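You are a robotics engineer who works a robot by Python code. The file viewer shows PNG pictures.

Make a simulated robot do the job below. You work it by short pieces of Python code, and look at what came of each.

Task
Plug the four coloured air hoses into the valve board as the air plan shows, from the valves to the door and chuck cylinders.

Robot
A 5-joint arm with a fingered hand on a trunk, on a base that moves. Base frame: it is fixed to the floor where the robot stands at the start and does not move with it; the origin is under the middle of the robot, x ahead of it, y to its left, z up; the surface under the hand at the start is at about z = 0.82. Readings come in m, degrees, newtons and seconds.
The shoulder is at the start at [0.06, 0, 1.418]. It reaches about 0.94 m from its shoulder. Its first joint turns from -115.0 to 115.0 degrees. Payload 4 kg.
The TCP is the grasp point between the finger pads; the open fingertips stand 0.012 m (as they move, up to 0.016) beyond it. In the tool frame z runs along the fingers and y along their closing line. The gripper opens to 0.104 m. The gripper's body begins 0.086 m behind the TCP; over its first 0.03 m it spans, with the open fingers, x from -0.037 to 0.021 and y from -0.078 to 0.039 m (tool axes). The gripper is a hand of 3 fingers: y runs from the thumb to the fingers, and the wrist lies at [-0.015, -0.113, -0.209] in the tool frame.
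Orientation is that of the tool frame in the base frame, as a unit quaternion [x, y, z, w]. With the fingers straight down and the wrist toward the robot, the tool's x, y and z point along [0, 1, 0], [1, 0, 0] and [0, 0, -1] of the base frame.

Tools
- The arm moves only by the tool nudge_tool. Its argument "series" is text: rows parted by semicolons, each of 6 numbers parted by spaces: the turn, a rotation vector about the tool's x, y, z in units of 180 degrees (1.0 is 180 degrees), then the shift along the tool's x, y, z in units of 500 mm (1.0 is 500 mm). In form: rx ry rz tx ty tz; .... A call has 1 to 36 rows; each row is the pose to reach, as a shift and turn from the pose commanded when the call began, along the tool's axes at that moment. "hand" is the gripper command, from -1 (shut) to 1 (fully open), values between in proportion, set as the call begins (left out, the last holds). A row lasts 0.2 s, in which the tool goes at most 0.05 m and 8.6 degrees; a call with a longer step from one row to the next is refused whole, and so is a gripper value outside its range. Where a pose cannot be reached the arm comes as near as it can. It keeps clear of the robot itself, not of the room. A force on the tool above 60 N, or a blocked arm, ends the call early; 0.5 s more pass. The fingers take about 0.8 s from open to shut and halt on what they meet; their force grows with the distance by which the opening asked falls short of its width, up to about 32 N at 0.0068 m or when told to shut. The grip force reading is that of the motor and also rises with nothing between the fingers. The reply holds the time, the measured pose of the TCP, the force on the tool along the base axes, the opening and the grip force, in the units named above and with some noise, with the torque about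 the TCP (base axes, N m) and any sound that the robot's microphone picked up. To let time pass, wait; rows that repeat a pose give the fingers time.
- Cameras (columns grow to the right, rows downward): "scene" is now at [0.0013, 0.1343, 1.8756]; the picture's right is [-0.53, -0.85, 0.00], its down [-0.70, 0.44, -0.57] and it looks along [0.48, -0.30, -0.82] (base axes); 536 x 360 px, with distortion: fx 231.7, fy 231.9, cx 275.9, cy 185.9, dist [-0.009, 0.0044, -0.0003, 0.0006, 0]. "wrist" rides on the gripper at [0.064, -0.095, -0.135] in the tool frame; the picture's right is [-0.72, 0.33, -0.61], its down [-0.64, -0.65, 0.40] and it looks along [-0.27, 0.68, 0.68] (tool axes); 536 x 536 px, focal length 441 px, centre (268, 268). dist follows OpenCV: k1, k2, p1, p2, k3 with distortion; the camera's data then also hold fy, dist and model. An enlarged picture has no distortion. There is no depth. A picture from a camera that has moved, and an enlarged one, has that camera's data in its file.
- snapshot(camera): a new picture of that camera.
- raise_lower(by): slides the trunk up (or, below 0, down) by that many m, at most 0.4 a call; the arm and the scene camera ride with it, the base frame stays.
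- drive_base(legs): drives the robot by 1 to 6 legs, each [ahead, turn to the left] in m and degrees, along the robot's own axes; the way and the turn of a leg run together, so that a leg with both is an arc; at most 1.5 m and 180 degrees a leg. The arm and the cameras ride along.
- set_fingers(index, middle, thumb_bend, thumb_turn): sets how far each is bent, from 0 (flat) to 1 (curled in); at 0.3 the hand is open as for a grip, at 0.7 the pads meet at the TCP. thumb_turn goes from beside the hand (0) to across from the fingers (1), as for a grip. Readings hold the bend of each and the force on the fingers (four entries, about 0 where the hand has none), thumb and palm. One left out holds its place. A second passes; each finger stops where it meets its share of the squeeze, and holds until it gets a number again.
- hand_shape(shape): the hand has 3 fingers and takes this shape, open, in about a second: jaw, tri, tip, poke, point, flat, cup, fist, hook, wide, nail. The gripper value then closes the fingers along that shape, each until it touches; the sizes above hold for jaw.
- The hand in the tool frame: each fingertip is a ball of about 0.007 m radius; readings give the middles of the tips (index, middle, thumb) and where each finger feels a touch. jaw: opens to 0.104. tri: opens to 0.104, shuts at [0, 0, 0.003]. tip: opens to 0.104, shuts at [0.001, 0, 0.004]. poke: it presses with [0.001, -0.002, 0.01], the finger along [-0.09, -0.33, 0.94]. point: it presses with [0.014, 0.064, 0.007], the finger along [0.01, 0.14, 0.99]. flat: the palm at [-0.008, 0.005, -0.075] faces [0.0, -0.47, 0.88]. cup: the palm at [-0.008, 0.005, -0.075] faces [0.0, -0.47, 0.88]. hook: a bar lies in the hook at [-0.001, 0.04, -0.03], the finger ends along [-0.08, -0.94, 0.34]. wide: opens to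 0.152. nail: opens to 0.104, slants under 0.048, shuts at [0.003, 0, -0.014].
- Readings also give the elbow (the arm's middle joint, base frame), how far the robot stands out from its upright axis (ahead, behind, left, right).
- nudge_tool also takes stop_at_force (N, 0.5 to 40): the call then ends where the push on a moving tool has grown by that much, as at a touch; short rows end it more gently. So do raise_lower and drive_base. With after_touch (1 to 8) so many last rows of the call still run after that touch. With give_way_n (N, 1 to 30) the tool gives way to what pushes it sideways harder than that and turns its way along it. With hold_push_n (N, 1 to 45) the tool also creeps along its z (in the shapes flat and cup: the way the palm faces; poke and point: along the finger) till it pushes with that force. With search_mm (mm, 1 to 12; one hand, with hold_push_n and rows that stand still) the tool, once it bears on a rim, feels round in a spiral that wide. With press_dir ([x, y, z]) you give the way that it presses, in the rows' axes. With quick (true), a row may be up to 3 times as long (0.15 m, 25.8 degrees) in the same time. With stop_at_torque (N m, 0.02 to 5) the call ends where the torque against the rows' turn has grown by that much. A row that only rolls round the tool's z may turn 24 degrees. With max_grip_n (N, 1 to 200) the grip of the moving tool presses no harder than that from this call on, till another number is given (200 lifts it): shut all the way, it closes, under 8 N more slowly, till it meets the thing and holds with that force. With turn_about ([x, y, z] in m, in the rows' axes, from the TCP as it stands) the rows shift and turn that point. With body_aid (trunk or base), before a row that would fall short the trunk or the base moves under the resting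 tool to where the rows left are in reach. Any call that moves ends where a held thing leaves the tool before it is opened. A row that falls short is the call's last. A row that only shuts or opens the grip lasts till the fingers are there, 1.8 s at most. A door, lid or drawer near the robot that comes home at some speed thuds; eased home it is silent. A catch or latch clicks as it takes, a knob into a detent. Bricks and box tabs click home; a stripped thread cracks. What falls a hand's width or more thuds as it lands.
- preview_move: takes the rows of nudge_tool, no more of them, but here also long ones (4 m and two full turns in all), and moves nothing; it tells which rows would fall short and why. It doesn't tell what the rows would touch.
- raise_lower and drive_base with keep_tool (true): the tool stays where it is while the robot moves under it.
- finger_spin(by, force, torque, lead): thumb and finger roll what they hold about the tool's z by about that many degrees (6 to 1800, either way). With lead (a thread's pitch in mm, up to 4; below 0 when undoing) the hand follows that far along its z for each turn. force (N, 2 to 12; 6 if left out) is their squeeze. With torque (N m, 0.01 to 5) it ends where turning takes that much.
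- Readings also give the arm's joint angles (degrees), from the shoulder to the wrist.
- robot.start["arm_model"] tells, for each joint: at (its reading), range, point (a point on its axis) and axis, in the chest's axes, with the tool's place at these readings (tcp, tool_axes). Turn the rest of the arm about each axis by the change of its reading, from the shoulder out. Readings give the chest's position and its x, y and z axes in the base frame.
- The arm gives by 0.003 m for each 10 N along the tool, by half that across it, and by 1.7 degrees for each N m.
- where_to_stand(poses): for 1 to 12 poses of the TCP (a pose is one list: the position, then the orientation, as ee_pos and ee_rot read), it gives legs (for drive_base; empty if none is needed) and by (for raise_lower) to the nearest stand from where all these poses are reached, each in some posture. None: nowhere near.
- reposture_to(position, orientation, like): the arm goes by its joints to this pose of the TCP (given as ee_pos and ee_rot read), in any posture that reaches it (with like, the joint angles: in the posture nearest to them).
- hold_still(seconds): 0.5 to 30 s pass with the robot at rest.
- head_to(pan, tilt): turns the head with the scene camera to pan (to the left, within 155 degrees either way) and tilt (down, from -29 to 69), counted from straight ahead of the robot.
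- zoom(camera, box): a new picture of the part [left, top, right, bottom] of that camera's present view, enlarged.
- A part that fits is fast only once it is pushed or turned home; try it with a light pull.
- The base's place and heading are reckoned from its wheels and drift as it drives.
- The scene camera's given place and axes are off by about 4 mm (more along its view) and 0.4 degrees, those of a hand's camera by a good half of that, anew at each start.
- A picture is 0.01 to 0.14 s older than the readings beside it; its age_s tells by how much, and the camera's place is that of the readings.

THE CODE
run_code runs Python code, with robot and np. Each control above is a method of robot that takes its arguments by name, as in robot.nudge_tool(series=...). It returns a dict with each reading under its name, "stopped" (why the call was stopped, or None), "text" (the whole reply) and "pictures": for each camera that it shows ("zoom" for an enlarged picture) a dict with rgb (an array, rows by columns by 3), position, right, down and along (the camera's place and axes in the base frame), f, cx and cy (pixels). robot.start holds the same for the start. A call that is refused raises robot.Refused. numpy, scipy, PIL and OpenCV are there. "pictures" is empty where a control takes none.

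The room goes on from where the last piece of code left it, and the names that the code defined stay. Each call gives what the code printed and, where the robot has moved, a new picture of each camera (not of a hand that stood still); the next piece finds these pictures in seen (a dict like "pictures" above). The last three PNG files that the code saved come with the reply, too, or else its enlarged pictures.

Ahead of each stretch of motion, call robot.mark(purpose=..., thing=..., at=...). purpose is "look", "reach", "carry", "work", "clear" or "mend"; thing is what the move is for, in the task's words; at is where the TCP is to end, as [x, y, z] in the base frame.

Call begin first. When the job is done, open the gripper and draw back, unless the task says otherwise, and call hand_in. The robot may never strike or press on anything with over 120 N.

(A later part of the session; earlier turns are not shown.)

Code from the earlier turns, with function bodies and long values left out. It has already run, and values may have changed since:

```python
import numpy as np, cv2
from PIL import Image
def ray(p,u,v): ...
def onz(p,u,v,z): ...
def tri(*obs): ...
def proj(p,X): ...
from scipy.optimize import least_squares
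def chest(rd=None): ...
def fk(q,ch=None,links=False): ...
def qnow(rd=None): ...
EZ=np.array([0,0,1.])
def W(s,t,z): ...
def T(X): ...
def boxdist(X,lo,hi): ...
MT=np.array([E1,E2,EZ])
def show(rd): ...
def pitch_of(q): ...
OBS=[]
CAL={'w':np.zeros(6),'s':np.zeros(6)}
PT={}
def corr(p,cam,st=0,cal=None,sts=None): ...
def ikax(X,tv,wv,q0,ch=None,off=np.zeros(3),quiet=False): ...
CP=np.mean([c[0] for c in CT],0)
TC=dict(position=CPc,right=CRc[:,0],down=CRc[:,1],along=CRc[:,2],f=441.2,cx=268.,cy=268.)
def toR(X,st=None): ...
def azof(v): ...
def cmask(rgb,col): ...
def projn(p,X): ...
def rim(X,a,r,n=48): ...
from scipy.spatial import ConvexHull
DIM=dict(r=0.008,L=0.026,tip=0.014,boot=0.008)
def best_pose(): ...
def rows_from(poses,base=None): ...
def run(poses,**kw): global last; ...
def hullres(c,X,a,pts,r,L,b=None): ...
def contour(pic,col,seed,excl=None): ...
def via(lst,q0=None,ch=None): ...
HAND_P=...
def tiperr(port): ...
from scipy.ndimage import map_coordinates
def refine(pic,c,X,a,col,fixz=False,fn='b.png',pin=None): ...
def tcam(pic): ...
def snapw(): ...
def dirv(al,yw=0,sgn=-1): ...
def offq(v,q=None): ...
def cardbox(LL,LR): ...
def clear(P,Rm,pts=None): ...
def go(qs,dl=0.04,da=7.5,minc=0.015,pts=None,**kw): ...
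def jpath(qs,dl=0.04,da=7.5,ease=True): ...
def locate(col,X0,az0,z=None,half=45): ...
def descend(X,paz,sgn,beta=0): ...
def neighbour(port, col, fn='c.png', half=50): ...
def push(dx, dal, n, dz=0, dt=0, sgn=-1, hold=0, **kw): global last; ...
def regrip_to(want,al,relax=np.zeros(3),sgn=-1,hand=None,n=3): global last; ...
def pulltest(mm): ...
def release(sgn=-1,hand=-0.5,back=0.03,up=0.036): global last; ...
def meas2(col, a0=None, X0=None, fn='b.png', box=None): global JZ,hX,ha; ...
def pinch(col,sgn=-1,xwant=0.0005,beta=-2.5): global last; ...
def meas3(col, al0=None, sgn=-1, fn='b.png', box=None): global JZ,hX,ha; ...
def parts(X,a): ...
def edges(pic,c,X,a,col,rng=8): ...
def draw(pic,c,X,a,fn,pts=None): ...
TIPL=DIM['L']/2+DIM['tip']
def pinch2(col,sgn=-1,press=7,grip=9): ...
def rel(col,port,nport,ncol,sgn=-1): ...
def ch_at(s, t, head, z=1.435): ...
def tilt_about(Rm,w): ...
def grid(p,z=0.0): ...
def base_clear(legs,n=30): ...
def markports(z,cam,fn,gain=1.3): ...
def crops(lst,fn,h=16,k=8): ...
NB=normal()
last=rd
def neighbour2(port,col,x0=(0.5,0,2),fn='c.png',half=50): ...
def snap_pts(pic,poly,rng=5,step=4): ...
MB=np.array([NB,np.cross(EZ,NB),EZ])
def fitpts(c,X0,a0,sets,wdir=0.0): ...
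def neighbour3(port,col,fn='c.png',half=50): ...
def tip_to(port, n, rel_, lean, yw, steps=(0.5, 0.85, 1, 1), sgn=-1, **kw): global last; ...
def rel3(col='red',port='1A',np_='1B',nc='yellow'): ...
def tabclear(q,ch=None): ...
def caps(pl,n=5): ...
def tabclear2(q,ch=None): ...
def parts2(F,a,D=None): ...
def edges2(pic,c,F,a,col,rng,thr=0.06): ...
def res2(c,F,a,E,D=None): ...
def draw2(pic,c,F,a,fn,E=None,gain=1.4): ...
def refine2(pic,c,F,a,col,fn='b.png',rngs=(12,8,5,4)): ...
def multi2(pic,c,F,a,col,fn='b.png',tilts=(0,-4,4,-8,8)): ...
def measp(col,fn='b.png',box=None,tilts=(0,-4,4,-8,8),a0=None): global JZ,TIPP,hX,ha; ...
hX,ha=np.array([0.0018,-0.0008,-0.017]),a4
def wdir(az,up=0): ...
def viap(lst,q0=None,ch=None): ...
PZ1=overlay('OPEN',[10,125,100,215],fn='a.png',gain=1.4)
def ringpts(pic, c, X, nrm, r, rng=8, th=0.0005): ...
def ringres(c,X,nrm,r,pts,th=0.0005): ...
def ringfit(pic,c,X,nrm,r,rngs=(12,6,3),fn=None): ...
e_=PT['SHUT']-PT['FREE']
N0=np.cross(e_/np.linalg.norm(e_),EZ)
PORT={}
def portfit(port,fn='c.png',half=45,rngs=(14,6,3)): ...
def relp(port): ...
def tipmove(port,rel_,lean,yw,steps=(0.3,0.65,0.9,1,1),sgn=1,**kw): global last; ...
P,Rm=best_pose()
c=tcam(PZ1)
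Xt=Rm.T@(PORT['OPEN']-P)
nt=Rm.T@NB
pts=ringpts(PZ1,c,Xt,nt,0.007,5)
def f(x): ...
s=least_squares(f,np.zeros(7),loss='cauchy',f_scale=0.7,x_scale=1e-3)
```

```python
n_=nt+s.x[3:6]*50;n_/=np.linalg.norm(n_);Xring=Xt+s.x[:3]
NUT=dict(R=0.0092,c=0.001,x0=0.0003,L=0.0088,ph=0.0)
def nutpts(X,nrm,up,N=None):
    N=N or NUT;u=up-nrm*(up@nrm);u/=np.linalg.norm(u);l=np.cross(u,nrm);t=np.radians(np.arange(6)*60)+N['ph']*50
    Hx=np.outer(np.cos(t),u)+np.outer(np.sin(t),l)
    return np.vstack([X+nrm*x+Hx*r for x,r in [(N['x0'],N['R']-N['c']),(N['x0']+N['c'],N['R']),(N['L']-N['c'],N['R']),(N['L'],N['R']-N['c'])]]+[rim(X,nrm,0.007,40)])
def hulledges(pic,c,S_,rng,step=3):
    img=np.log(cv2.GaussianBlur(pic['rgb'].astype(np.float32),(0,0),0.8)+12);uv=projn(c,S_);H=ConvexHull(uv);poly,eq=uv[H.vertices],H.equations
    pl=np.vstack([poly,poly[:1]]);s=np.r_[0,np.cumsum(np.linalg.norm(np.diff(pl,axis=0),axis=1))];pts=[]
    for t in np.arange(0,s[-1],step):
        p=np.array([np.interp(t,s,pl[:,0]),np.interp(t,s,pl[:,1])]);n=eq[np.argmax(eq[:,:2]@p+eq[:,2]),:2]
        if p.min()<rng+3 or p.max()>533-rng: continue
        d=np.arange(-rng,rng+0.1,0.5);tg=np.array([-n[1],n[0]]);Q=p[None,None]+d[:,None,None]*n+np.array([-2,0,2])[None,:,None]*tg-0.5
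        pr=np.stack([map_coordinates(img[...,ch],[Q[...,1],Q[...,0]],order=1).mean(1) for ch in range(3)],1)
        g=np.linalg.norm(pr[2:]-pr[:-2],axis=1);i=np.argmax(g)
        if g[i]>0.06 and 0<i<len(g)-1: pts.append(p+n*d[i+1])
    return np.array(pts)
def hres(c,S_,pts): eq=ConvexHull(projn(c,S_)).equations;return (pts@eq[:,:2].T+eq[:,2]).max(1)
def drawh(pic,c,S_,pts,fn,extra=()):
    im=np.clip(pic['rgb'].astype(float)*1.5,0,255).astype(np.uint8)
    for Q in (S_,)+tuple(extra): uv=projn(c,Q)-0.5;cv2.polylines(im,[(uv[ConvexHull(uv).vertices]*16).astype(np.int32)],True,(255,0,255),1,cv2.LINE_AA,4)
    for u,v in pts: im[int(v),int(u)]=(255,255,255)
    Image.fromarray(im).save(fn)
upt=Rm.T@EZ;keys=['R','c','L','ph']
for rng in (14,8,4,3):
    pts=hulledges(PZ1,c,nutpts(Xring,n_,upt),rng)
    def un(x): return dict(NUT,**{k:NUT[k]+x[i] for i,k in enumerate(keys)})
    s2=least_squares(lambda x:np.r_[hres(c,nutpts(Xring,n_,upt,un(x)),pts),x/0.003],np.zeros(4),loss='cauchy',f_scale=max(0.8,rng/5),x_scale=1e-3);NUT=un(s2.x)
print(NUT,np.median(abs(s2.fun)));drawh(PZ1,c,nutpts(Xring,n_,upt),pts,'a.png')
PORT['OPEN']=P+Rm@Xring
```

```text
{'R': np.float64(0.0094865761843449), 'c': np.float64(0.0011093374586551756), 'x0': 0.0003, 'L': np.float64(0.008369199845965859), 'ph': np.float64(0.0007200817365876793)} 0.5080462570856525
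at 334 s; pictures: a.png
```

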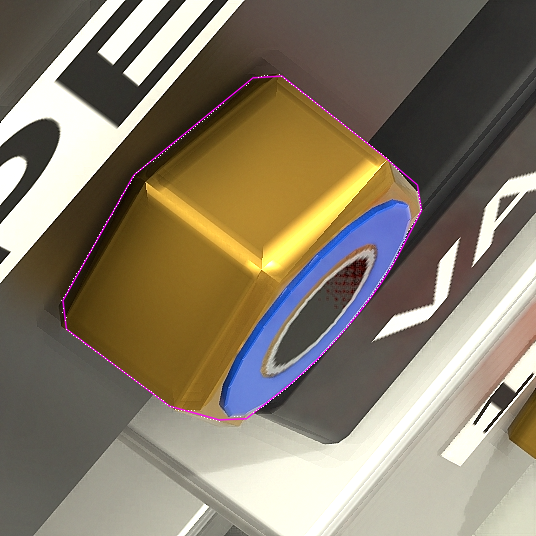

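```python
SC=0.989
def relp(port):
    P,Rm=best_pose();e=MB@(P+Rm@tipc()-PORT[port])*1000;print('tip - port (in,left,up)',e.round(1),'dir',np.degrees(MB@Rm@ha)[1:].round(1));return e
def tipc(): return TC['position']+(TIPP-TC['position'])*SC
def tipmove(port,rel_,lean,yw,steps=(0.3,0.65,0.9,1,1),sgn=1,**kw):
    global last
    P,Rm=best_pose();off=tipc()
    q0=ikax(P+Rm@off,Rm.T@NB,NB,qnow(),off=off);q1=ikax(PORT[port]+MB.T@np.array(rel_)/1000,dirv(lean,yw,sgn),NB,q0,off=off)
    print(q1.round(0),clear(*fk(q1),HAND_P))
    rd=robot.nudge_tool(series=rows_from([fk(q0+(q1-q0)*k) for k in steps],fk(q0)),**kw);last=rd;show(rd);print(rd['finger forces'],rd.get('touch'));return rd
def nutfit(port,fn='c.png',half=50,rngs=(20,10,5,3),keep=True):
    global NZ
    P,Rm=best_pose();X=Rm.T@(PORT[port]-P);nt,upt=Rm.T@NB,Rm.T@EZ;c=tcam(snapw());u,v=proj(c,X);u=int(np.clip(u,half,536-half));v=int(np.clip(v,half,536-half))
    NZ=p=robot.zoom(camera='wrist',box=[u-half,v-half,u+half,v+half])['pictures']['zoom'];c=tcam(p);X0=X.copy();vd=X-c['position'];vd/=np.linalg.norm(vd)
    for i,rng in enumerate(rngs):
        pts=hulledges(p,c,nutpts(X,nt,upt),rng)
        s=least_squares(lambda x:np.r_[hres(c,nutpts(X+x,nt,upt),pts),np.repeat(((X+x-X0)@vd)/0.0005,20 if i==0 else 1)],np.zeros(3),loss='cauchy',f_scale=max(0.8,rng/5),x_scale=1e-3);X=X+s.x
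    drawh(p,c,nutpts(X,nt,upt),pts,fn,(rim(X,nt,0.00325),))
    print('nut moved by',(MB@Rm@(X-X0)*1000).round(1),len(pts),int((abs(s.fun)<1.2).sum()))
    if keep: PORT[port]=P+Rm@X
robot.mark(purpose='work',thing='green hose plug into the OPEN port',at=toR(PT['OPEN']).tolist())
measp('green',tilts=(0,));relp('OPEN')
rd=tipmove('OPEN',(-10,0,0),1.5,-4)
measp('green',tilts=(0,-3,3));relp('OPEN');nutfit('OPEN');relp('OPEN')
```

```text
hand [ 0.004  -0.0016 -0.0179] tip [ 0.0307 -0.0046 -0.0216] alpha -7.9 yaw -6.5 [99, 51, 62] 0.58 159
tip - port (in,left,up) [-61.7   1.6   4.8] dir [-2.6 12.1]
[-48.  66.  67.  49. 120.] {'board': 0.031, 'cyl': 0.026, 'valve': 0.064, 'table': 0.174, 'card': 0.493}
t 336.9 stop None TCP(stz) [0.7014 0.1052 1.    ] q [-47.8  66.1  66.9  48.  119.7] F(stz) [-0.  -0.4  0.5] M [-0.03, 0.02, -0.01] open 0.009 grip 8.6
[10.0, 0.0, 0.0, 0.0, 9.6, 0.0] [[0.0028, 0.0056, -0.014], None, [0.0035, -0.0075, -0.0149]]
hand [ 0.0034 -0.0007 -0.0171] tip [ 0.0304 -0.0028 -0.0201] alpha -6.4 yaw -4.5 [143, 195, 58] 0.46 358
tip - port (in,left,up) [-10.2  -0.8  -2.4] dir [-4.   6.9]
nut moved by [0.1 0.7 0.5] 107 105
tip - port (in,left,up) [-10.2  -1.5  -2.9] dir [-4.   6.9]
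at 340 s; pictures: scene, wrist, b.png, c.png
```

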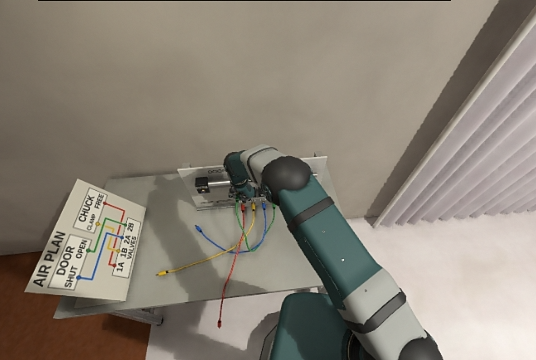

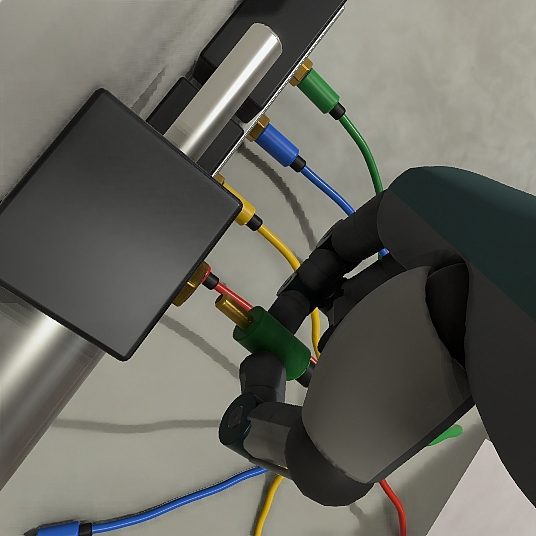

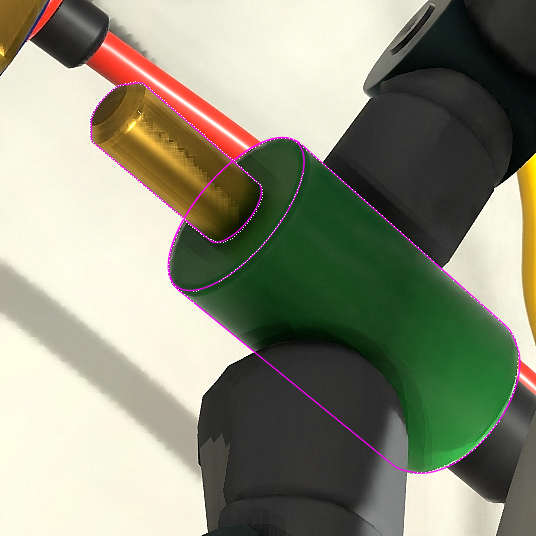

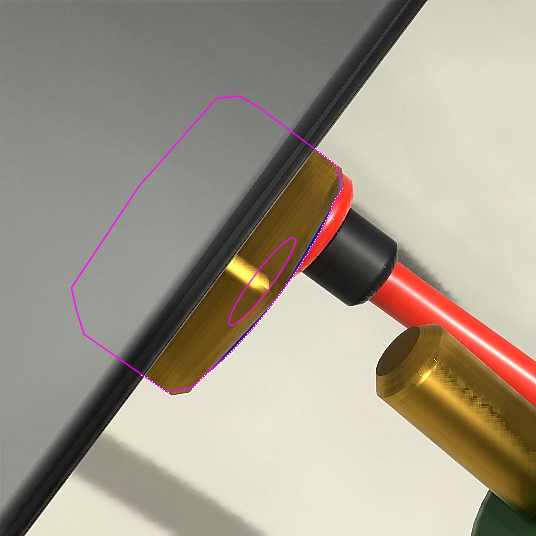

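```python
def enter(port,rels,lean,yw,sgn=1,**kw):
    global last
    P,Rm=best_pose();off=tipc()
    q0=ikax(P+Rm@off,Rm.T@NB,NB,qnow(),off=off);qs=[ikax(PORT[port]+MB.T@np.array(r)/1000,dirv(lean,yw,sgn),NB,q0,off=off) for r in rels]
    print(clear(*fk(qs[-1]),HAND_P))
    rd=robot.nudge_tool(series=rows_from([fk(q) for q in qs],fk(q0)),**kw);last=rd;show(rd);print(rd['finger forces'],rd.get('touch'));return rd
rd=enter('OPEN',[(-6,0,-0.2),(-3,0,-0.2),(-0.5,0,-0.2),(2,0,-0.2),(4,0,-0.2),(5.5,0,-0.2)],-2,-4,stop_at_force=2.5)
measp('green',tilts=(0,-3,3));relp('OPEN')
```

```text
{'board': 0.03, 'cyl': 0.008, 'valve': 0.059, 'table': 0.178, 'card': 0.495}
t 344.3 stop None TCP(stz) [0.7134 0.1052 1.0049] q [-47.2  70.2  57.   57.4 117.6] F(stz) [-1.9  0.2 -0.2] M [-0.02, -0.05, -0.01] open 0.0091 grip 9.3
[9.7, 0.0, 0.0, 0.0, 9.8, 0.1] [[0.0031, 0.0058, -0.0138], None, [0.0031, -0.0079, -0.0144]]
hand [ 0.0028 -0.0003 -0.0166] tip [ 0.0298 -0.0029 -0.0191] alpha -5.3 yaw -5.4 [141, 70, 68] 0.56 237
tip - port (in,left,up) [ 3.4  0.3 -0.3] dir [-0.9  3.5]
at 344 s; pictures: scene, wrist, b.png
```

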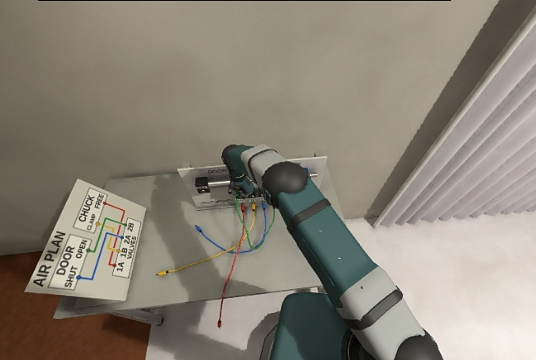

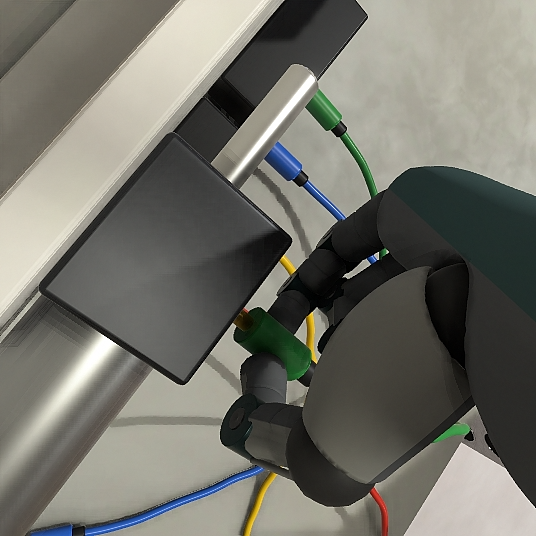

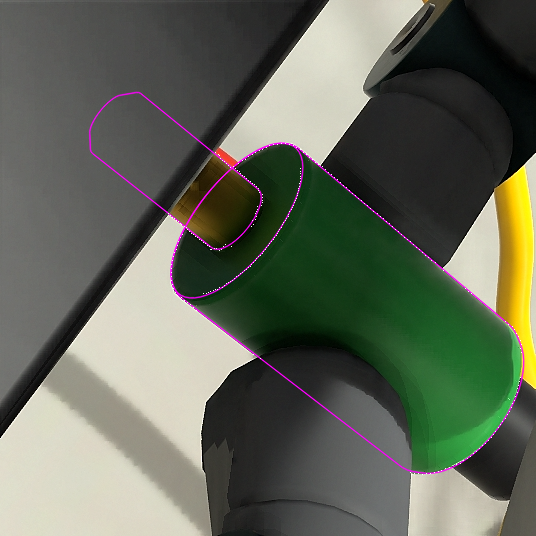

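```python
rd=push(7,8,6,dz=1.0,dt=-0.3,sgn=1,hand=-1,max_grip_n=22,stop_at_force=14)
measp('green',tilts=(0,-3,3),a0=dirv(4,-4,1));relp('OPEN')
```

```text
hand lean -1.9 -4.2
t 345.9 stop None TCP(stz) [0.7217 0.1049 1.0051] q [-47.1  66.5  65.4  46.  122.4] F(stz) [-7.7  0.5  0.7] M [-0.05, -0.01, -0.07] open 0.0069 grip 21.8
[19.8, 0.0, 0.0, 0.0, 21.1, 0.0] [[0.003, 0.0063, -0.0147], None, [0.0026, -0.0095, -0.0153]] []
hand [ 0.0021 -0.0007 -0.0167] tip [ 0.029  -0.0041 -0.0157] alpha 2.3 yaw -7.2 [124, 63, 63] 0.39 228
tip - port (in,left,up) [8.5 0.6 0.4] dir [-0.1  4.4]
at 346 s; pictures: scene, wrist, b.png
```

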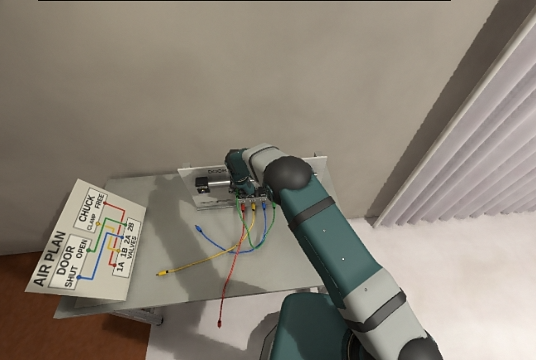

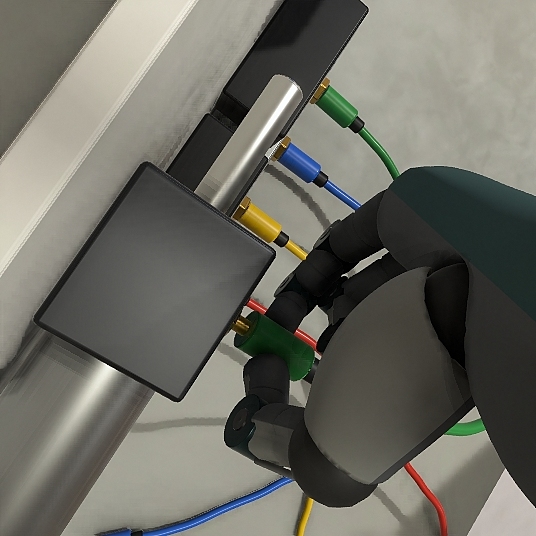

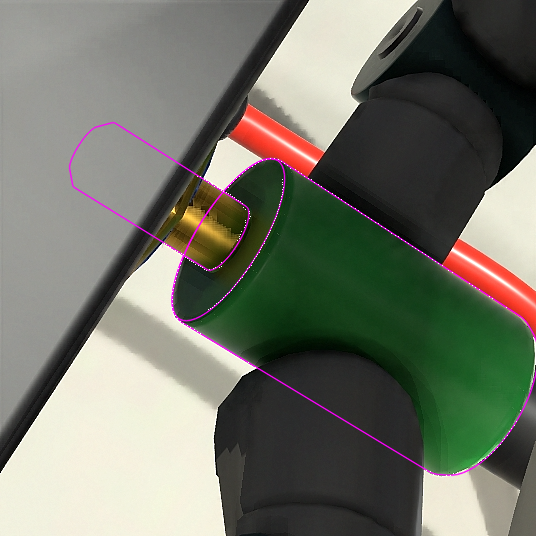

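```python
rd=push(10,3,6,dz=0.8,sgn=1,stop_at_force=12)
measp('green',tilts=(0,-3,3),a0=dirv(7,-6,1),box=[205,275,325,395]);relp('OPEN')
```

```text
hand lean 5.8 -4.5
t 347.6 stop None TCP(stz) [0.7305 0.1052 1.0058] q [-46.9  66.1  66.5  42.7 123.9] F(stz) [-13.1   1.9   0.3] M [-0.04, -0.13, -0.11] open 0.0066 grip 21.9
[19.8, 0.0, 0.0, 0.0, 21.8, 0.1] [[0.0031, 0.0057, -0.0142], None, [0.0015, -0.0079, -0.0145]] ['heard: snap']
hand [-0.0001  0.0003 -0.0166] tip [ 0.0267 -0.0033 -0.0145] alpha 4.3 yaw -7.5 [129, 0, 66] 0.27 177
tip - port (in,left,up) [13.5  0.3  1. ] dir [-0.2  5.3]
at 348 s; pictures: scene, wrist, b.png
```

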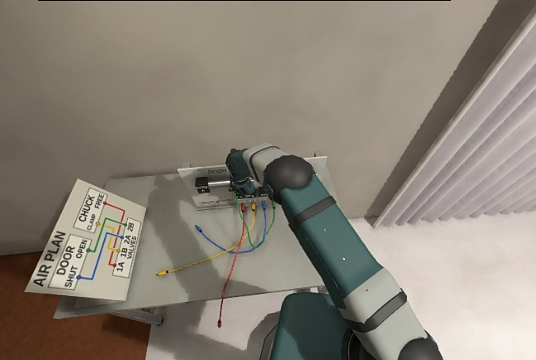

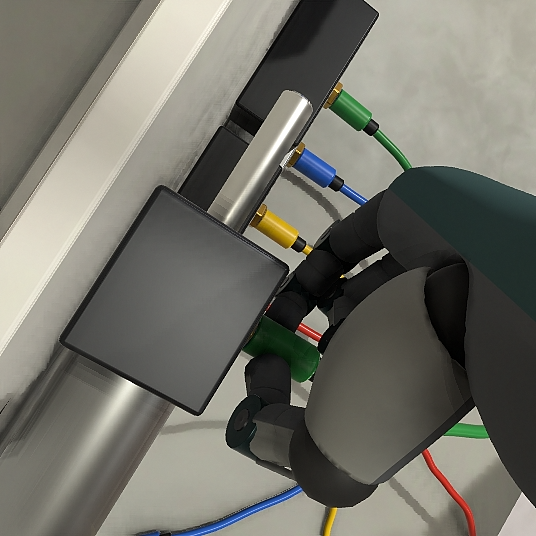

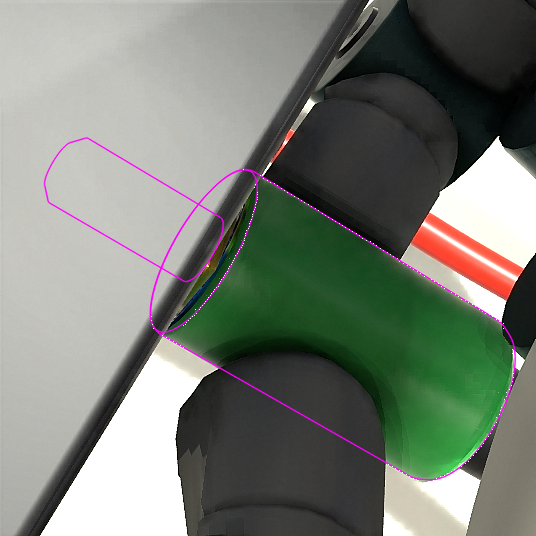

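```python
rd=pulltest(12.5)
measp('green',tilts=(0,-3,3),box=[205,275,325,395]);relp('OPEN')
```

```text
t 348.9 stop None TCP(stz) [0.7275 0.1071 1.008 ] q [-47.3  65.   68.6  41.3 124.4] F(stz) [ 8.9 -0.8 -1.3] M [0.01, 0.1, 0.15] open 0.0069 grip 22.0
[21.0, 0.0, 0.1, 0.1, 20.5, 0.0] ['mean force: [7.83, -1.12, -1.09]']
hand [ 0.0008  0.0019 -0.014 ] tip [ 0.0267 -0.005  -0.0184] alpha -9.3 yaw -14.7 [116, 2, 13] 0.47 113
tip - port (in,left,up) [10.1  0.   6. ] dir [-3.1 20.4]
at 349 s; pictures: scene, wrist, b.png
```

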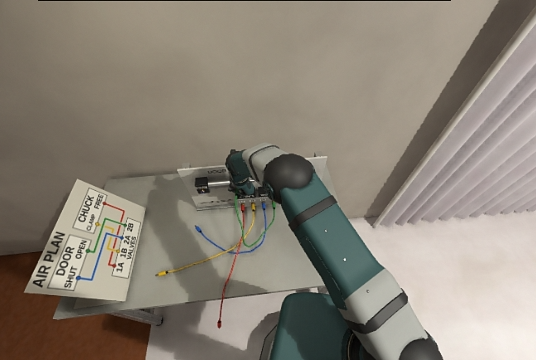

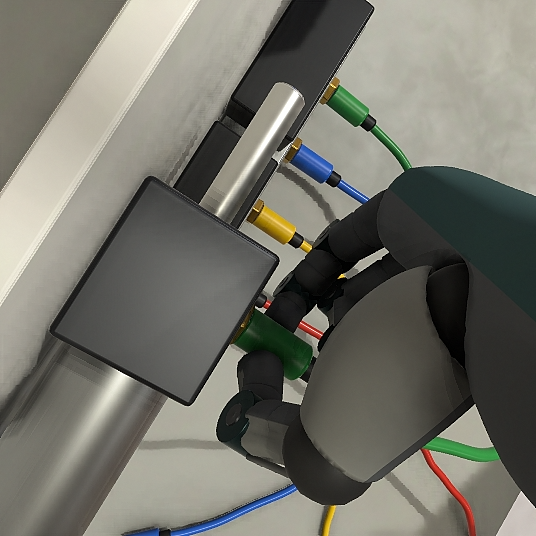

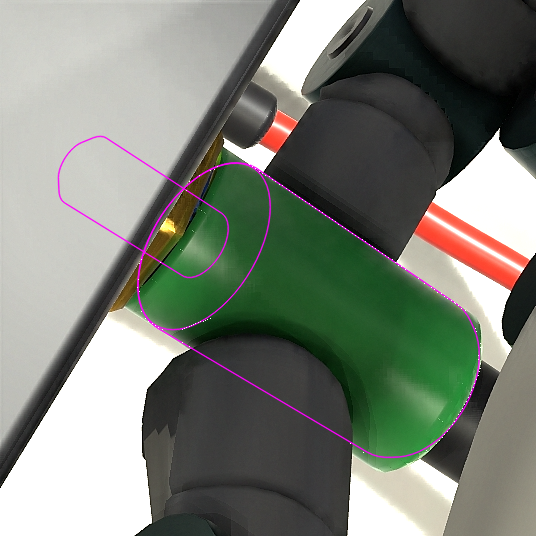

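```python
hX,ha=np.array([0.002,0,-0.0165]),dirv(6,-6,1)
robot.mark(purpose='clear',thing='green hose plug in OPEN',at=W(0.69,0.09,1.05).tolist())
rd=release(sgn=1)
RZ2=robot.zoom(camera='scene',box=[190,295,250,335])['pictures']['zoom']
RZ3=robot.zoom(camera='scene',box=[150,195,330,335])['pictures']['zoom']
Image.fromarray(RZ2['rgb']).save('a.png');Image.fromarray(RZ3['rgb']).save('b.png')
```

```text
t 352.1 stop None TCP(stz) [0.6849 0.0838 1.0406] q [-46.9  54.3  84.3  36.2 124.1] F(stz) [-1.  -0.3 -0.4] M [0.0, -0.03, 0.01] open 0.0257 grip 0.0
at 352 s; pictures: scene, wrist, a.png, b.png
```

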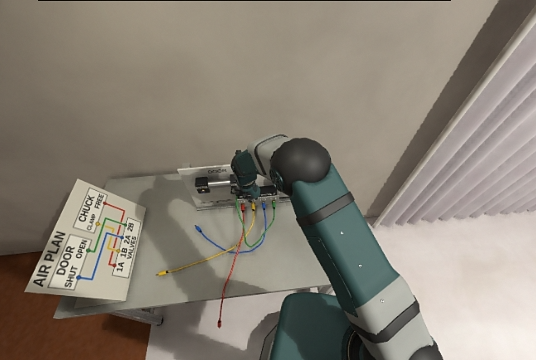

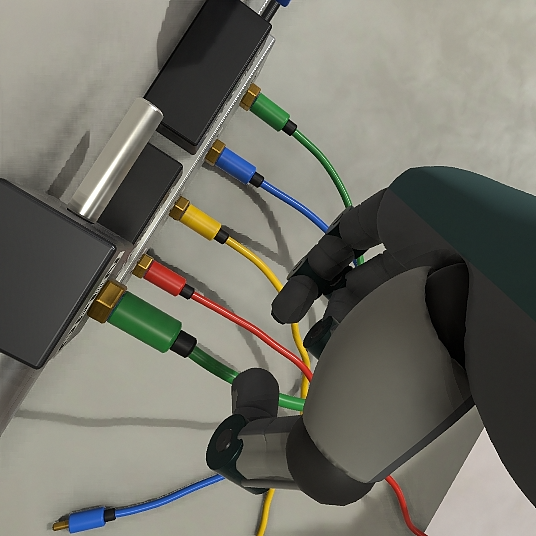

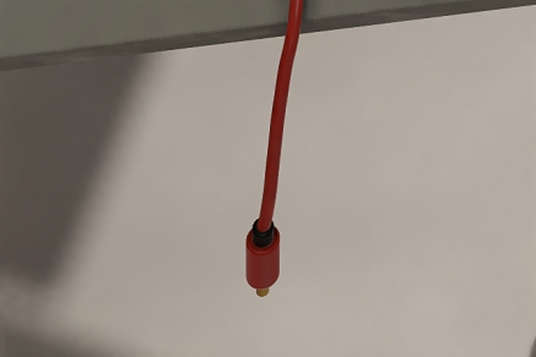

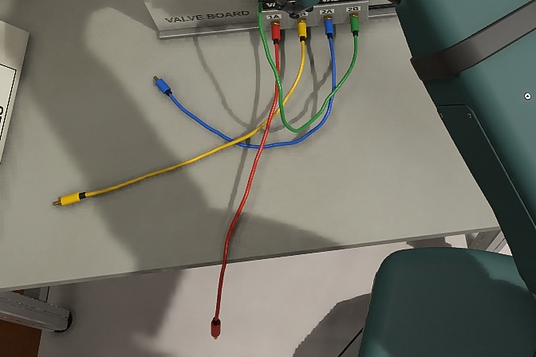

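```python
cR2=corr(RZ2,'s');o,d=ray(cR2,263,260);d/=np.linalg.norm(d);print(T(o),T(d),cR2['f'])
res=[]
for D in (1.0,1.04):
  for dip in (30,50):
    X,a=o+d*D,wdir(170,-dip)
    for i in range(3):
        for rng in (4,3,2):
            E=edges(RZ2,cR2,X,a,'red',rng);X,a,e_=fitpts(cR2,X,a,[E[0],E[1] if len(E[1]) else None,E[2] if len(E[2]) else None]) if False else (X,a,0)
    pts=contour(RZ2,'red',(263,265),lambda x,y:(y<232)|((y<247)&(abs(x-263.5)<11)))
    def un(x): return X+x[:3],wdir(170+x[3]*3000,-dip+x[4]*3000)
    def f(x):
        Xc,ac=un(x);return np.r_[hullres(cR2,Xc,ac,pts,DIM['r'],DIM['L'])+0.5,3*(proj(cR2,Xc+ac*0.0262)-[262.6,291.5]),3*(proj(cR2,Xc-ac*0.0225)-[264,227])]
    s=least_squares(f,np.zeros(5),loss='cauchy',x_scale=1e-3);Xc,ac=un(s.x);print(T(Xc),round(azof(ac)),round(np.degrees(np.arcsin(ac[2]))),round(s.cost,1))
draw(RZ2,cR2,Xc,ac,'a.png');print('edge',T(onz(cR2,294,20,0.824)),T(onz(cR2,200,28,0.821)))
```

```text
[0.1689 0.0003 1.8014] [ 0.1149  0.1927 -0.9745] 2049.1
[0.3043 0.2253 0.6643] 160 -62 7.8
[0.3043 0.2253 0.6643] 160 -62 7.8
[0.3043 0.2252 0.6643] 160 -62 7.8
[0.3043 0.2253 0.6643] 160 -62 7.8
edge [0.374 0.183 0.824] [0.376  0.2243 0.821 ]
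at 352 s; pictures: a.png
```

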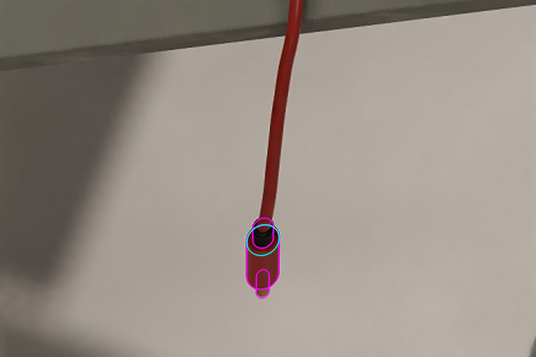

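```python
D_=1.135;Xr=o+d*D_;ar=wdir(160,-60);print(T(Xr))
og=np.array([0.003,-0.001,-0.0165]);cp,cR=chest()
def armclear(q,ch=None):
    P,Rm,L=fk(q,ch,links=True);pts=np.vstack([L[2]+(L[3]-L[2])*k for k in np.linspace(0,1,8)])@MT.T
    return round(float(boxdist(pts,[0.365,-0.385,0.74],[1.02,0.82,0.821]).min())-0.05,3)
for dz in (0,-0.12):
  ch=(cp+dz*EZ,cR)
  for sgn in (1,-1):
    for al in (0,10):
      sols=[]
      for r0 in (-150,-90,-30,30,90,150):
        q=ikax(Xr,dirv(al,0,sgn),ar,np.array([-90,110,90,-80,r0]),ch,off=og,quiet=True);P,Rm=fk(q,ch)
        if np.linalg.norm(P+Rm@og-Xr)<0.001 and np.linalg.norm(Rm@dirv(al,0,sgn)-ar)<0.01 and not any(abs(q-s_).max()<2 for s_ in sols):
            sols.append(q);print(dz,sgn,al,q.round(0),'z',T(Rm[:,2]).round(2),'table',clear(P,Rm,HAND_P)['table'],'arm',armclear(q,ch))
for al in (-5,0,8):
    a=dirv(al,0,1);q=ikax(toR(PT['FREE'])+NB*0.003,a,NB,np.array([-20,60,70,40,100.]),off=og+a*TIPL,quiet=True);P,Rm=fk(q);print(al,q.round(0),round(tilt_about(Rm,0)),clear(P,Rm,HAND_P))
```

```text
[0.2993 0.2191 0.6953]
0 1 0 [-93. 136.  48. -94. -60.] z [ 0.75  0.59 -0.29] table 0.044 arm 0.101
0 1 10 [-92. 127.  62. -90. -54.] z [ 0.7   0.53 -0.48] table 0.046 arm 0.096
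0 -1 10 [-89. 139.  42. -80. 114.] z [-0.18  0.98  0.09] table 0.013 arm 0.088
-0.12 1 0 [ -93.  111.   87. -109.  -60.] z [ 0.75  0.59 -0.29] table 0.044 arm 0.093
-0.12 1 10 [ -92.  105.   95. -101.  -54.] z [ 0.7   0.53 -0.48] table 0.046 arm 0.092
-0.12 -1 0 [ -89.  120.   74. -103.  120.] z [-0.17  0.94  0.28] table 0.02 arm 0.08
-0.12 -1 10 [-89. 113.  85. -97. 114.] z [-0.18  0.98  0.09] table 0.013 arm 0.079
-5 [-20.  60.  78.  46.  85.] -37 {'board': 0.032, 'cyl': 0.007, 'valve': 0.112, 'table': 0.178, 'card': 0.757}
0 [-20.  58.  82.  39.  89.] -37 {'board': 0.038, 'cyl': 0.011, 'valve': 0.112, 'table': 0.179, 'card': 0.757}
8 [-21.  56.  89.  29.  93.] -37 {'board': 0.046, 'cyl': 0.017, 'valve': 0.113, 'table': 0.176, 'card': 0.756}
at 352 s; pictures: none, as the robot has not moved
```

```python
qg=ikax(Xr,dirv(3,0,1),ar,np.array([-93,136,48,-94,-60]),off=og)
qh=ikax(Xr,dirv(3,0,1),ar,qg,off=og+[0,0,0.07]);print(qg.round(0),qh.round(0),T(fk(qh)[0]),pitch_of(qh),pitch_of(qnow()))
qs=via([(0.58,0.09,1.08,95,95),(0.40,0.14,1.02,75,20),(0.27,0.17,0.86,50,-35)])+[qh];print(np.round(qs))
path=jpath(qs,0.045,8.2);poses=[fk(q) for q in path];print(len(poses),[min(clear(*p,HAND_P).values()) for p in poses])
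print(robot.preview_move(series=rows_from(poses[:36]))['text'])
print(robot.preview_move(series=rows_from([poses[len(poses)//3],poses[2*len(poses)//3],poses[-1],fk(qg)]))['text'])
```

```text
[-92. 133.  53. -93. -58.] [ -97.  131.   65. -107.  -58.] [0.2632 0.1847 0.7148] -0.46206342098847153 84.79909100061603
[[ -47.   54.   84.   36.  124.]
 [ -52.   46.   95.   44.   95.]
 [ -71.   42.  122.    0.   20.]
 [ -93.   74.  122.  -56.  -35.]
 [ -97.  131.   65. -107.  -58.]]
35 [0.068, 0.092, 0.109, 0.121, 0.134, 0.146, 0.157, 0.166, 0.178, 0.192, 0.195, 0.19, 0.186, 0.183, 0.182, 0.182, 0.183, 0.185, 0.182, 0.175, 0.164, 0.149, 0.133, 0.115, 0.101, 0.093, 0.089, 0.088, 0.085, 0.083, 0.082, 0.082, 0.083, 0.087, 0.089]
every row is in reach
fingertips at the last pose, as now bent (base frame): [[0.268, 0.146, 0.727], [0.256, 0.107, 0.737], [0.283, 0.112, 0.71]]
would fall short: row 2, 3 (row 2: the arm can't take that pose from this posture; short by 0.144 m and 82.0 degrees; another posture of the arm reaches the last pose; with body_aid the robot looks for a place from which the rows are in reach)
fingertips at the last pose, as now bent (base frame): [[0.325, 0.184, 0.704], [0.311, 0.146, 0.716], [0.337, 0.148, 0.689]]
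at 352 s; pictures: scene, wrist
```

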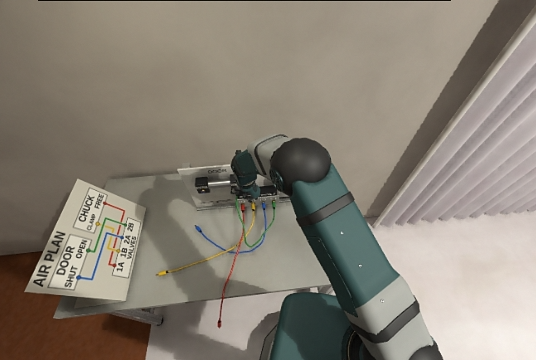

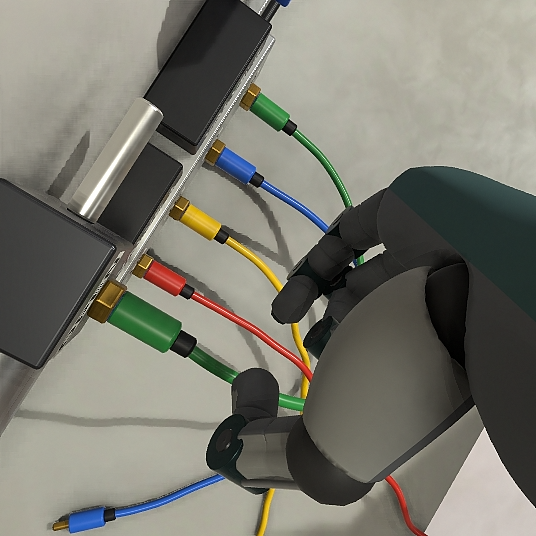

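```python
robot.mark(purpose='reach',thing='free plug of the red hose',at=Xr.tolist())
rd=go(qs,dl=0.045,da=8.2,hand=-0.42)
```

```text
35 rows; clearance [0.068, 0.092, 0.109, 0.121, 0.134, 0.146, 0.157, 0.166, 0.178, 0.192, 0.195, 0.19, 0.186, 0.183, 0.182, 0.182, 0.183, 0.185, 0.182, 0.175, 0.164, 0.149, 0.133, 0.115, 0.101, 0.093, 0.089, 0.088, 0.085, 0.083, 0.082, 0.082, 0.083, 0.087, 0.089]
t 359.6 stop None TCP(stz) [0.2613 0.1823 0.7157] q [ -97.1  131.1   65.8 -107.4  -58.1] F(stz) [-0.2 -0.7 -0.1] M [0.02, 0.03, 0.01] open 0.0299 grip 0.0
at 360 s; pictures: scene, wrist
```

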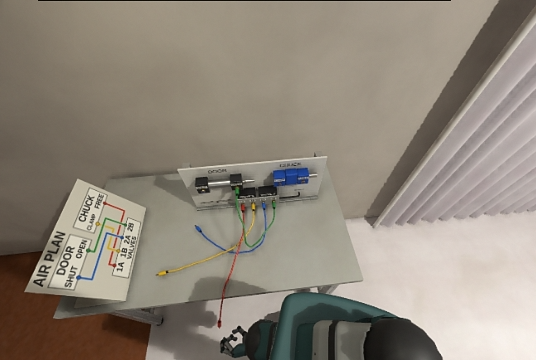

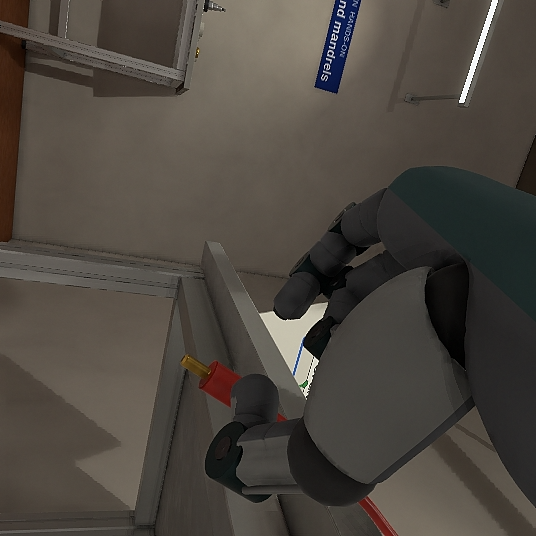

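```python
w_=snapw();cw=corr(w_,'w');Xt_,e_=tri((cw,185.5,361),(cR2,262.6,292));print(T(Xt_),e_)
RZ4=robot.zoom(camera='wrist',box=[165,325,265,425])['pictures']['zoom'];c=corr(RZ4,'w')
o_,d_=ray(cw,184.5,360.3);d_/=np.linalg.norm(d_);Xt_=o_+d_*((Xt_-o_)@d_)
o2,d2=ray(cw,208.5,375);d2/=np.linalg.norm(d2)
ks=np.linspace(0.15,0.3,1500);cand=[(abs(np.linalg.norm(o2+d2*k-Xt_)-0.0139)+0.002*np.linalg.norm((Xt_-o2-d2*k)/0.0139-ar),k) for k in ks];F0=o2+d2*min(cand)[1];a0=(Xt_-F0)/np.linalg.norm(Xt_-F0)
F,a,E,e,n=multi2(RZ4,c,F0,a0,'red','a.png',(0,-4,4,-8,8,-12,12));print(T(F),azof(a),np.degrees(np.arcsin(a[2])),e,n)
F=c['position']+(F-c['position'])*SC;Xr,ar=F-a*0.0137,a;print(T(Xr),proj(cR2,F+a*0.0125),proj(cR2,Xr-a*0.0225))
```

```text
[0.2862 0.2188 0.6964] [0.00027715805441533027, 0.00027715805441530907]
[0.2918 0.2187 0.7079] 155.40409842136856 -63.43209355283164 0.2907659910426199 307
[0.2961 0.2141 0.7196] [261.8323 294.4428] [264.554  231.2178]
at 360 s; pictures: a.png
```

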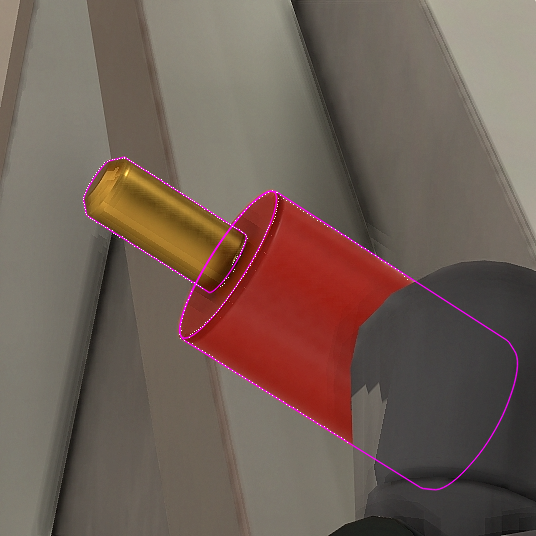

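```python
qg=ikax(Xr,dirv(5,0,1),ar,qnow(),off=og);print(qg,clear(*fk(qg),HAND_P))
qa=ikax(Xr,dirv(5,0,1),ar,qg,off=og+[0,0,0.03]);q0=qnow()
ps=[fk(q0+(qa-q0)*k) for k in (0.35,0.75)]+[fk(ikax(Xr,dirv(5,0,1),ar,qg,off=og+[0,0,k])) for k in (0.03,0.017,0.007,0.002,0)]
pv=robot.preview_move(series=rows_from(ps))['text'];print(pv[:100])
if 'every row' in pv:
    rd=run(ps);print(rd['finger forces'])
    hX,ha=og.copy(),dirv(5,0,1);measp('red')
```

```text
[-92.7626 127.7449  62.3401 -98.5771 -60.5036] {'board': 0.482, 'cyl': 0.516, 'valve': 0.46, 'table': 0.046, 'card': 0.349}
every row is in reach
fingertips at the last pose, as now bent (base frame): [[0.32, 0.185, 0.729], 
t 361.2 stop None TCP(stz) [0.3089 0.2245 0.7179] q [-92.9 127.5  62.7 -98.6 -60.6] F(stz) [ 0.1 -1.2 -0.3] M [-0.01, 0.0, -0.01] open 0.0299 grip 0.0
[0.1, 0.1, 0.0, 0.1, 0.0, 0.0]
hand [ 0.0035 -0.0017 -0.0166] tip [ 0.0306 -0.0015 -0.0144] alpha 4.6 yaw 0.3 [211, 178, 74] 0.44 404
at 361 s; pictures: scene, wrist, b.png
```

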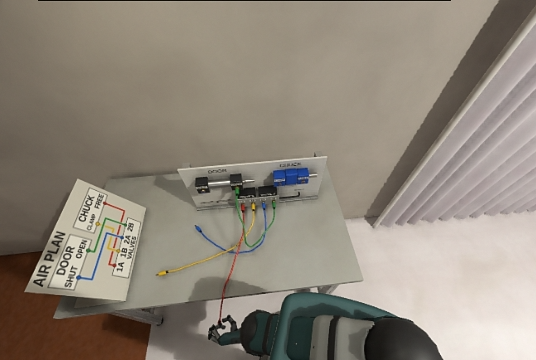

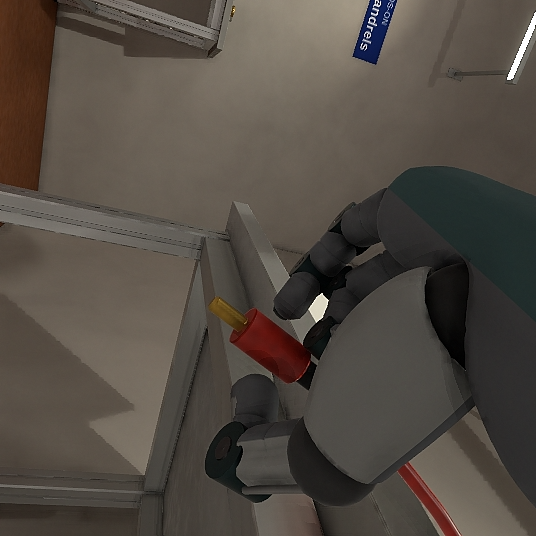

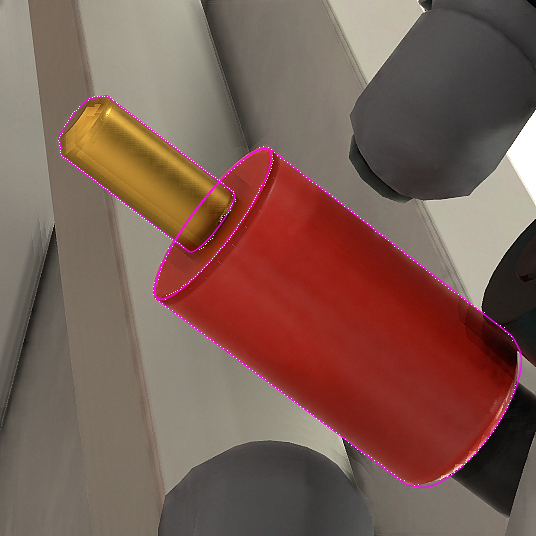

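```python
P,Rm=best_pose()
rd=run([(P,Rm)]*7,hand=-1,max_grip_n=10);print(rd['finger forces'],rd['fingertips'],rd.get('touch'))
ha=dirv(1,-2,1)
qs=viap([(0.293,0.22,0.80,152,-38),(0.335,0.235,0.90,130,-8),(0.43,0.24,0.99,88,6),(0.52,0.15,1.07,42,8),(0.57,-0.02,1.07,8,5)])
qst=ikax(toR(PT['FREE'])-NB*0.065,ha,wdir(azof(NB),0),qs[-1],off=hX+ha*TIPL);qs.append(qst);print(np.round(qs))
robot.mark(purpose='carry',thing='red hose plug to the FREE port',at=toR(PT['FREE']).tolist())
if min(rd['finger forces'][0],rd['finger forces'][4])>4:
    rd=go(qs,dl=0.04,minc=0.015)
    if rd: print(rd['finger forces'],rd['touch']);measp('red',tilts=(0,-4,4));tiperr('FREE')
```

```text
t 364.0 stop None TCP(stz) [0.3089 0.2245 0.7182] q [-92.9 127.5  62.8 -98.6 -60.6] F(stz) [ 0.1  0.  -0.5] M [0.01, -0.01, -0.05] open 0.0067 grip 9.9
[11.3, 0.0, 0.0, 0.0, 11.4, 0.0] [[0.0036, 0.0081, -0.0135], [-0.0082, -0.003, -0.0582], [0.0019, -0.0158, -0.0149]] [[0.0046, 0.0043, -0.0128], None, [0.0014, -0.011, -0.0137]]
IK miss 0.00019604521512135505 [ -91.6005  119.5932   74.9203 -114.      -36.4837]
IK miss 0.07035386254969607 [ -82.3262  100.1903   97.0743 -114.       -7.4971]
IK miss 0.41125025047202696 [ -69.6294   87.1143  105.7154 -114.        1.596 ]
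[[ -93.  128.   63.  -99.  -61.]
 [ -92.  120.   75. -114.  -36.]
 [ -82.  100.   97. -114.   -7.]
 [ -70.   87.  106. -114.    2.]
 [ -61.   42.  108.   23.   90.]
 [ -42.   38.  117.   20.  104.]
 [ -20.   51.  100.   30.   91.]]
41 rows; clearance [0.049, 0.051, 0.052, 0.052, 0.048, 0.037, 0.028, 0.038, 0.048, 0.056, 0.071, 0.088, 0.108, 0.131, 0.149, 0.16, 0.149, 0.142, 0.139, 0.138, 0.14, 0.144, 0.148, 0.152, 0.154, 0.156, 0.16, 0.165, 0.172, 0.178, 0.175, 0.17, 0.17, 0.169, 0.162, 0.154, 0.14, 0.123, 0.105, 0.08, 0.068]
t 368.7 stop None TCP(stz) [0.562  0.2553 1.0053] q [-65.3  60.6 106.9 -45.7  44.7] F(stz) [-0.4  0.3 -0.9] M [0.02, 0.05, 0.03] open 0.0067 grip 9.8
t 373.2 stop None TCP(stz) [ 0.6497 -0.1753  1.007 ] q [-20.2  50.9  99.5  29.9  90.3] F(stz) [-0.1  0.1 -0.4] M [0.0, -0.02, -0.03] open 0.0069 grip 10.5
[11.8, 0.1, 0.0, 0.1, 11.6, 0.1] [[0.0027, 0.0039, -0.0133], None, [0.0017, -0.0112, -0.0144]]
hand [ 0.0048 -0.003  -0.0159] tip [ 0.0318 -0.004  -0.0178] alpha -4.0 yaw -2.1 [181, 181, 71] 0.49 392
tip - port (in,left,up) mm [-61.6   1.4   3.6] dir deg [-2.7  4.2]
at 374 s; pictures: scene, wrist, b.png
```

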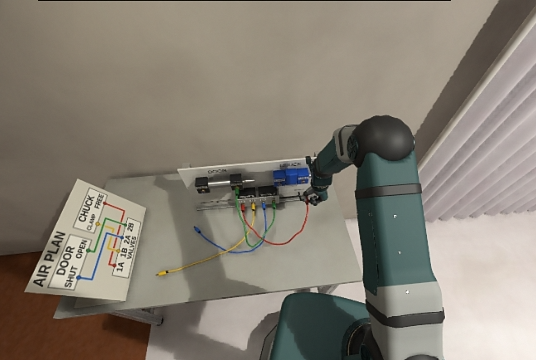

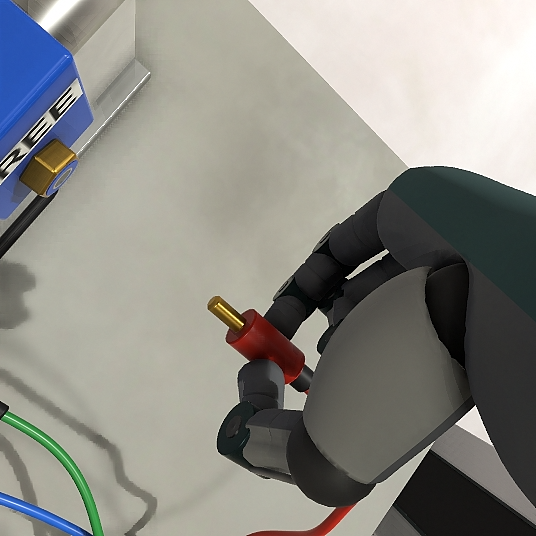

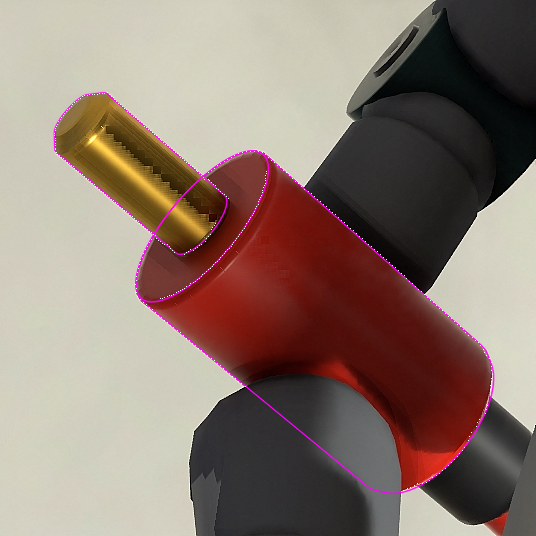

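```python
def nutstart(port,half=50):
    # centre the model on the brass blob before the edge fit
    P,Rm=best_pose();X=Rm.T@(PORT[port]-P);nt,upt=Rm.T@NB,Rm.T@EZ;c=tcam(snapw());u,v=proj(c,X);u=int(np.clip(u,half,536-half));v=int(np.clip(v,half,536-half))
    p=robot.zoom(camera='wrist',box=[u-half,v-half,u+half,v+half])['pictures']['zoom'];c=tcam(p)
    h=cv2.cvtColor(cv2.GaussianBlur(p['rgb'],(0,0),1.0),cv2.COLOR_RGB2HSV).astype(int);m=((h[...,0]>12)&(h[...,0]<32)&(h[...,1]>110)).astype(np.uint8)
    n_,lab,st,cen=cv2.connectedComponentsWithStats(cv2.morphologyEx(m,cv2.MORPH_OPEN,np.ones((5,5),np.uint8)));k=1+np.argmax(st[1:,4]);ys,xs=np.nonzero(lab==k)
    uv=projn(c,nutpts(X,nt,upt));du=np.array([xs.min()+xs.max(),ys.min()+ys.max()])/2-(uv.min(0)+uv.max(0))/2
    X=X+(du[0]*c['right']+du[1]*c['down'])*((X-c['position'])@c['along'])/c['f'];PORT[port]=P+Rm@X
PORT['FREE']=toR(PT['FREE']).copy();nutstart('FREE');nutfit('FREE',rngs=(14,8,4,3));print((MB@(PORT['FREE']-toR(PT['FREE']))*1000).round(1));relp('FREE')
```

```text
nut moved by [ 0.1  0.1 -1.1] 285 249
[-1.5 -0.8 -0.6]
tip - port (in,left,up) [-60.3   2.1   3.5] dir [-2.7  4.2]
at 374 s; pictures: c.png
```

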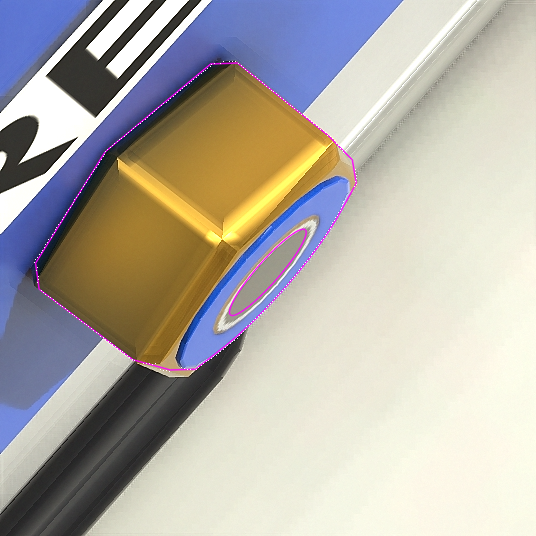

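```python
robot.mark(purpose='work',thing='red hose plug into the FREE port',at=toR(PT['FREE']).tolist())
rd=tipmove('FREE',(-10,0,0),0,-2)
measp('red',tilts=(0,-3,3));relp('FREE');nutfit('FREE');relp('FREE')
```

```text
[-20.  57.  86.  38.  90.] {'board': 0.034, 'cyl': 0.026, 'valve': 0.116, 'table': 0.177, 'card': 0.757}
t 374.9 stop None TCP(stz) [ 0.6998 -0.1783  1.0015] q [-20.   57.3  85.8  38.2  90.1] F(stz) [-0.2 -0.4  0.6] M [0.02, -0.04, -0.01] open 0.0069 grip 10.1
[11.6, 0.1, 0.0, 0.1, 11.7, 0.0] [[0.0028, 0.0038, -0.0132], None, [0.0023, -0.0101, -0.0146]]
hand [ 0.0048 -0.003  -0.016 ] tip [ 0.0319 -0.0041 -0.0177] alpha -3.7 yaw -2.3 [177, 172, 71] 0.47 387
tip - port (in,left,up) [-10.8  -1.9  -2.6] dir [-2.4  2.9]
nut moved by [-0.4 -0.7  0. ] 108 107
tip - port (in,left,up) [-10.4  -1.2  -2.7] dir [-2.4  2.9]
at 375 s; pictures: scene, wrist, b.png, c.png
```

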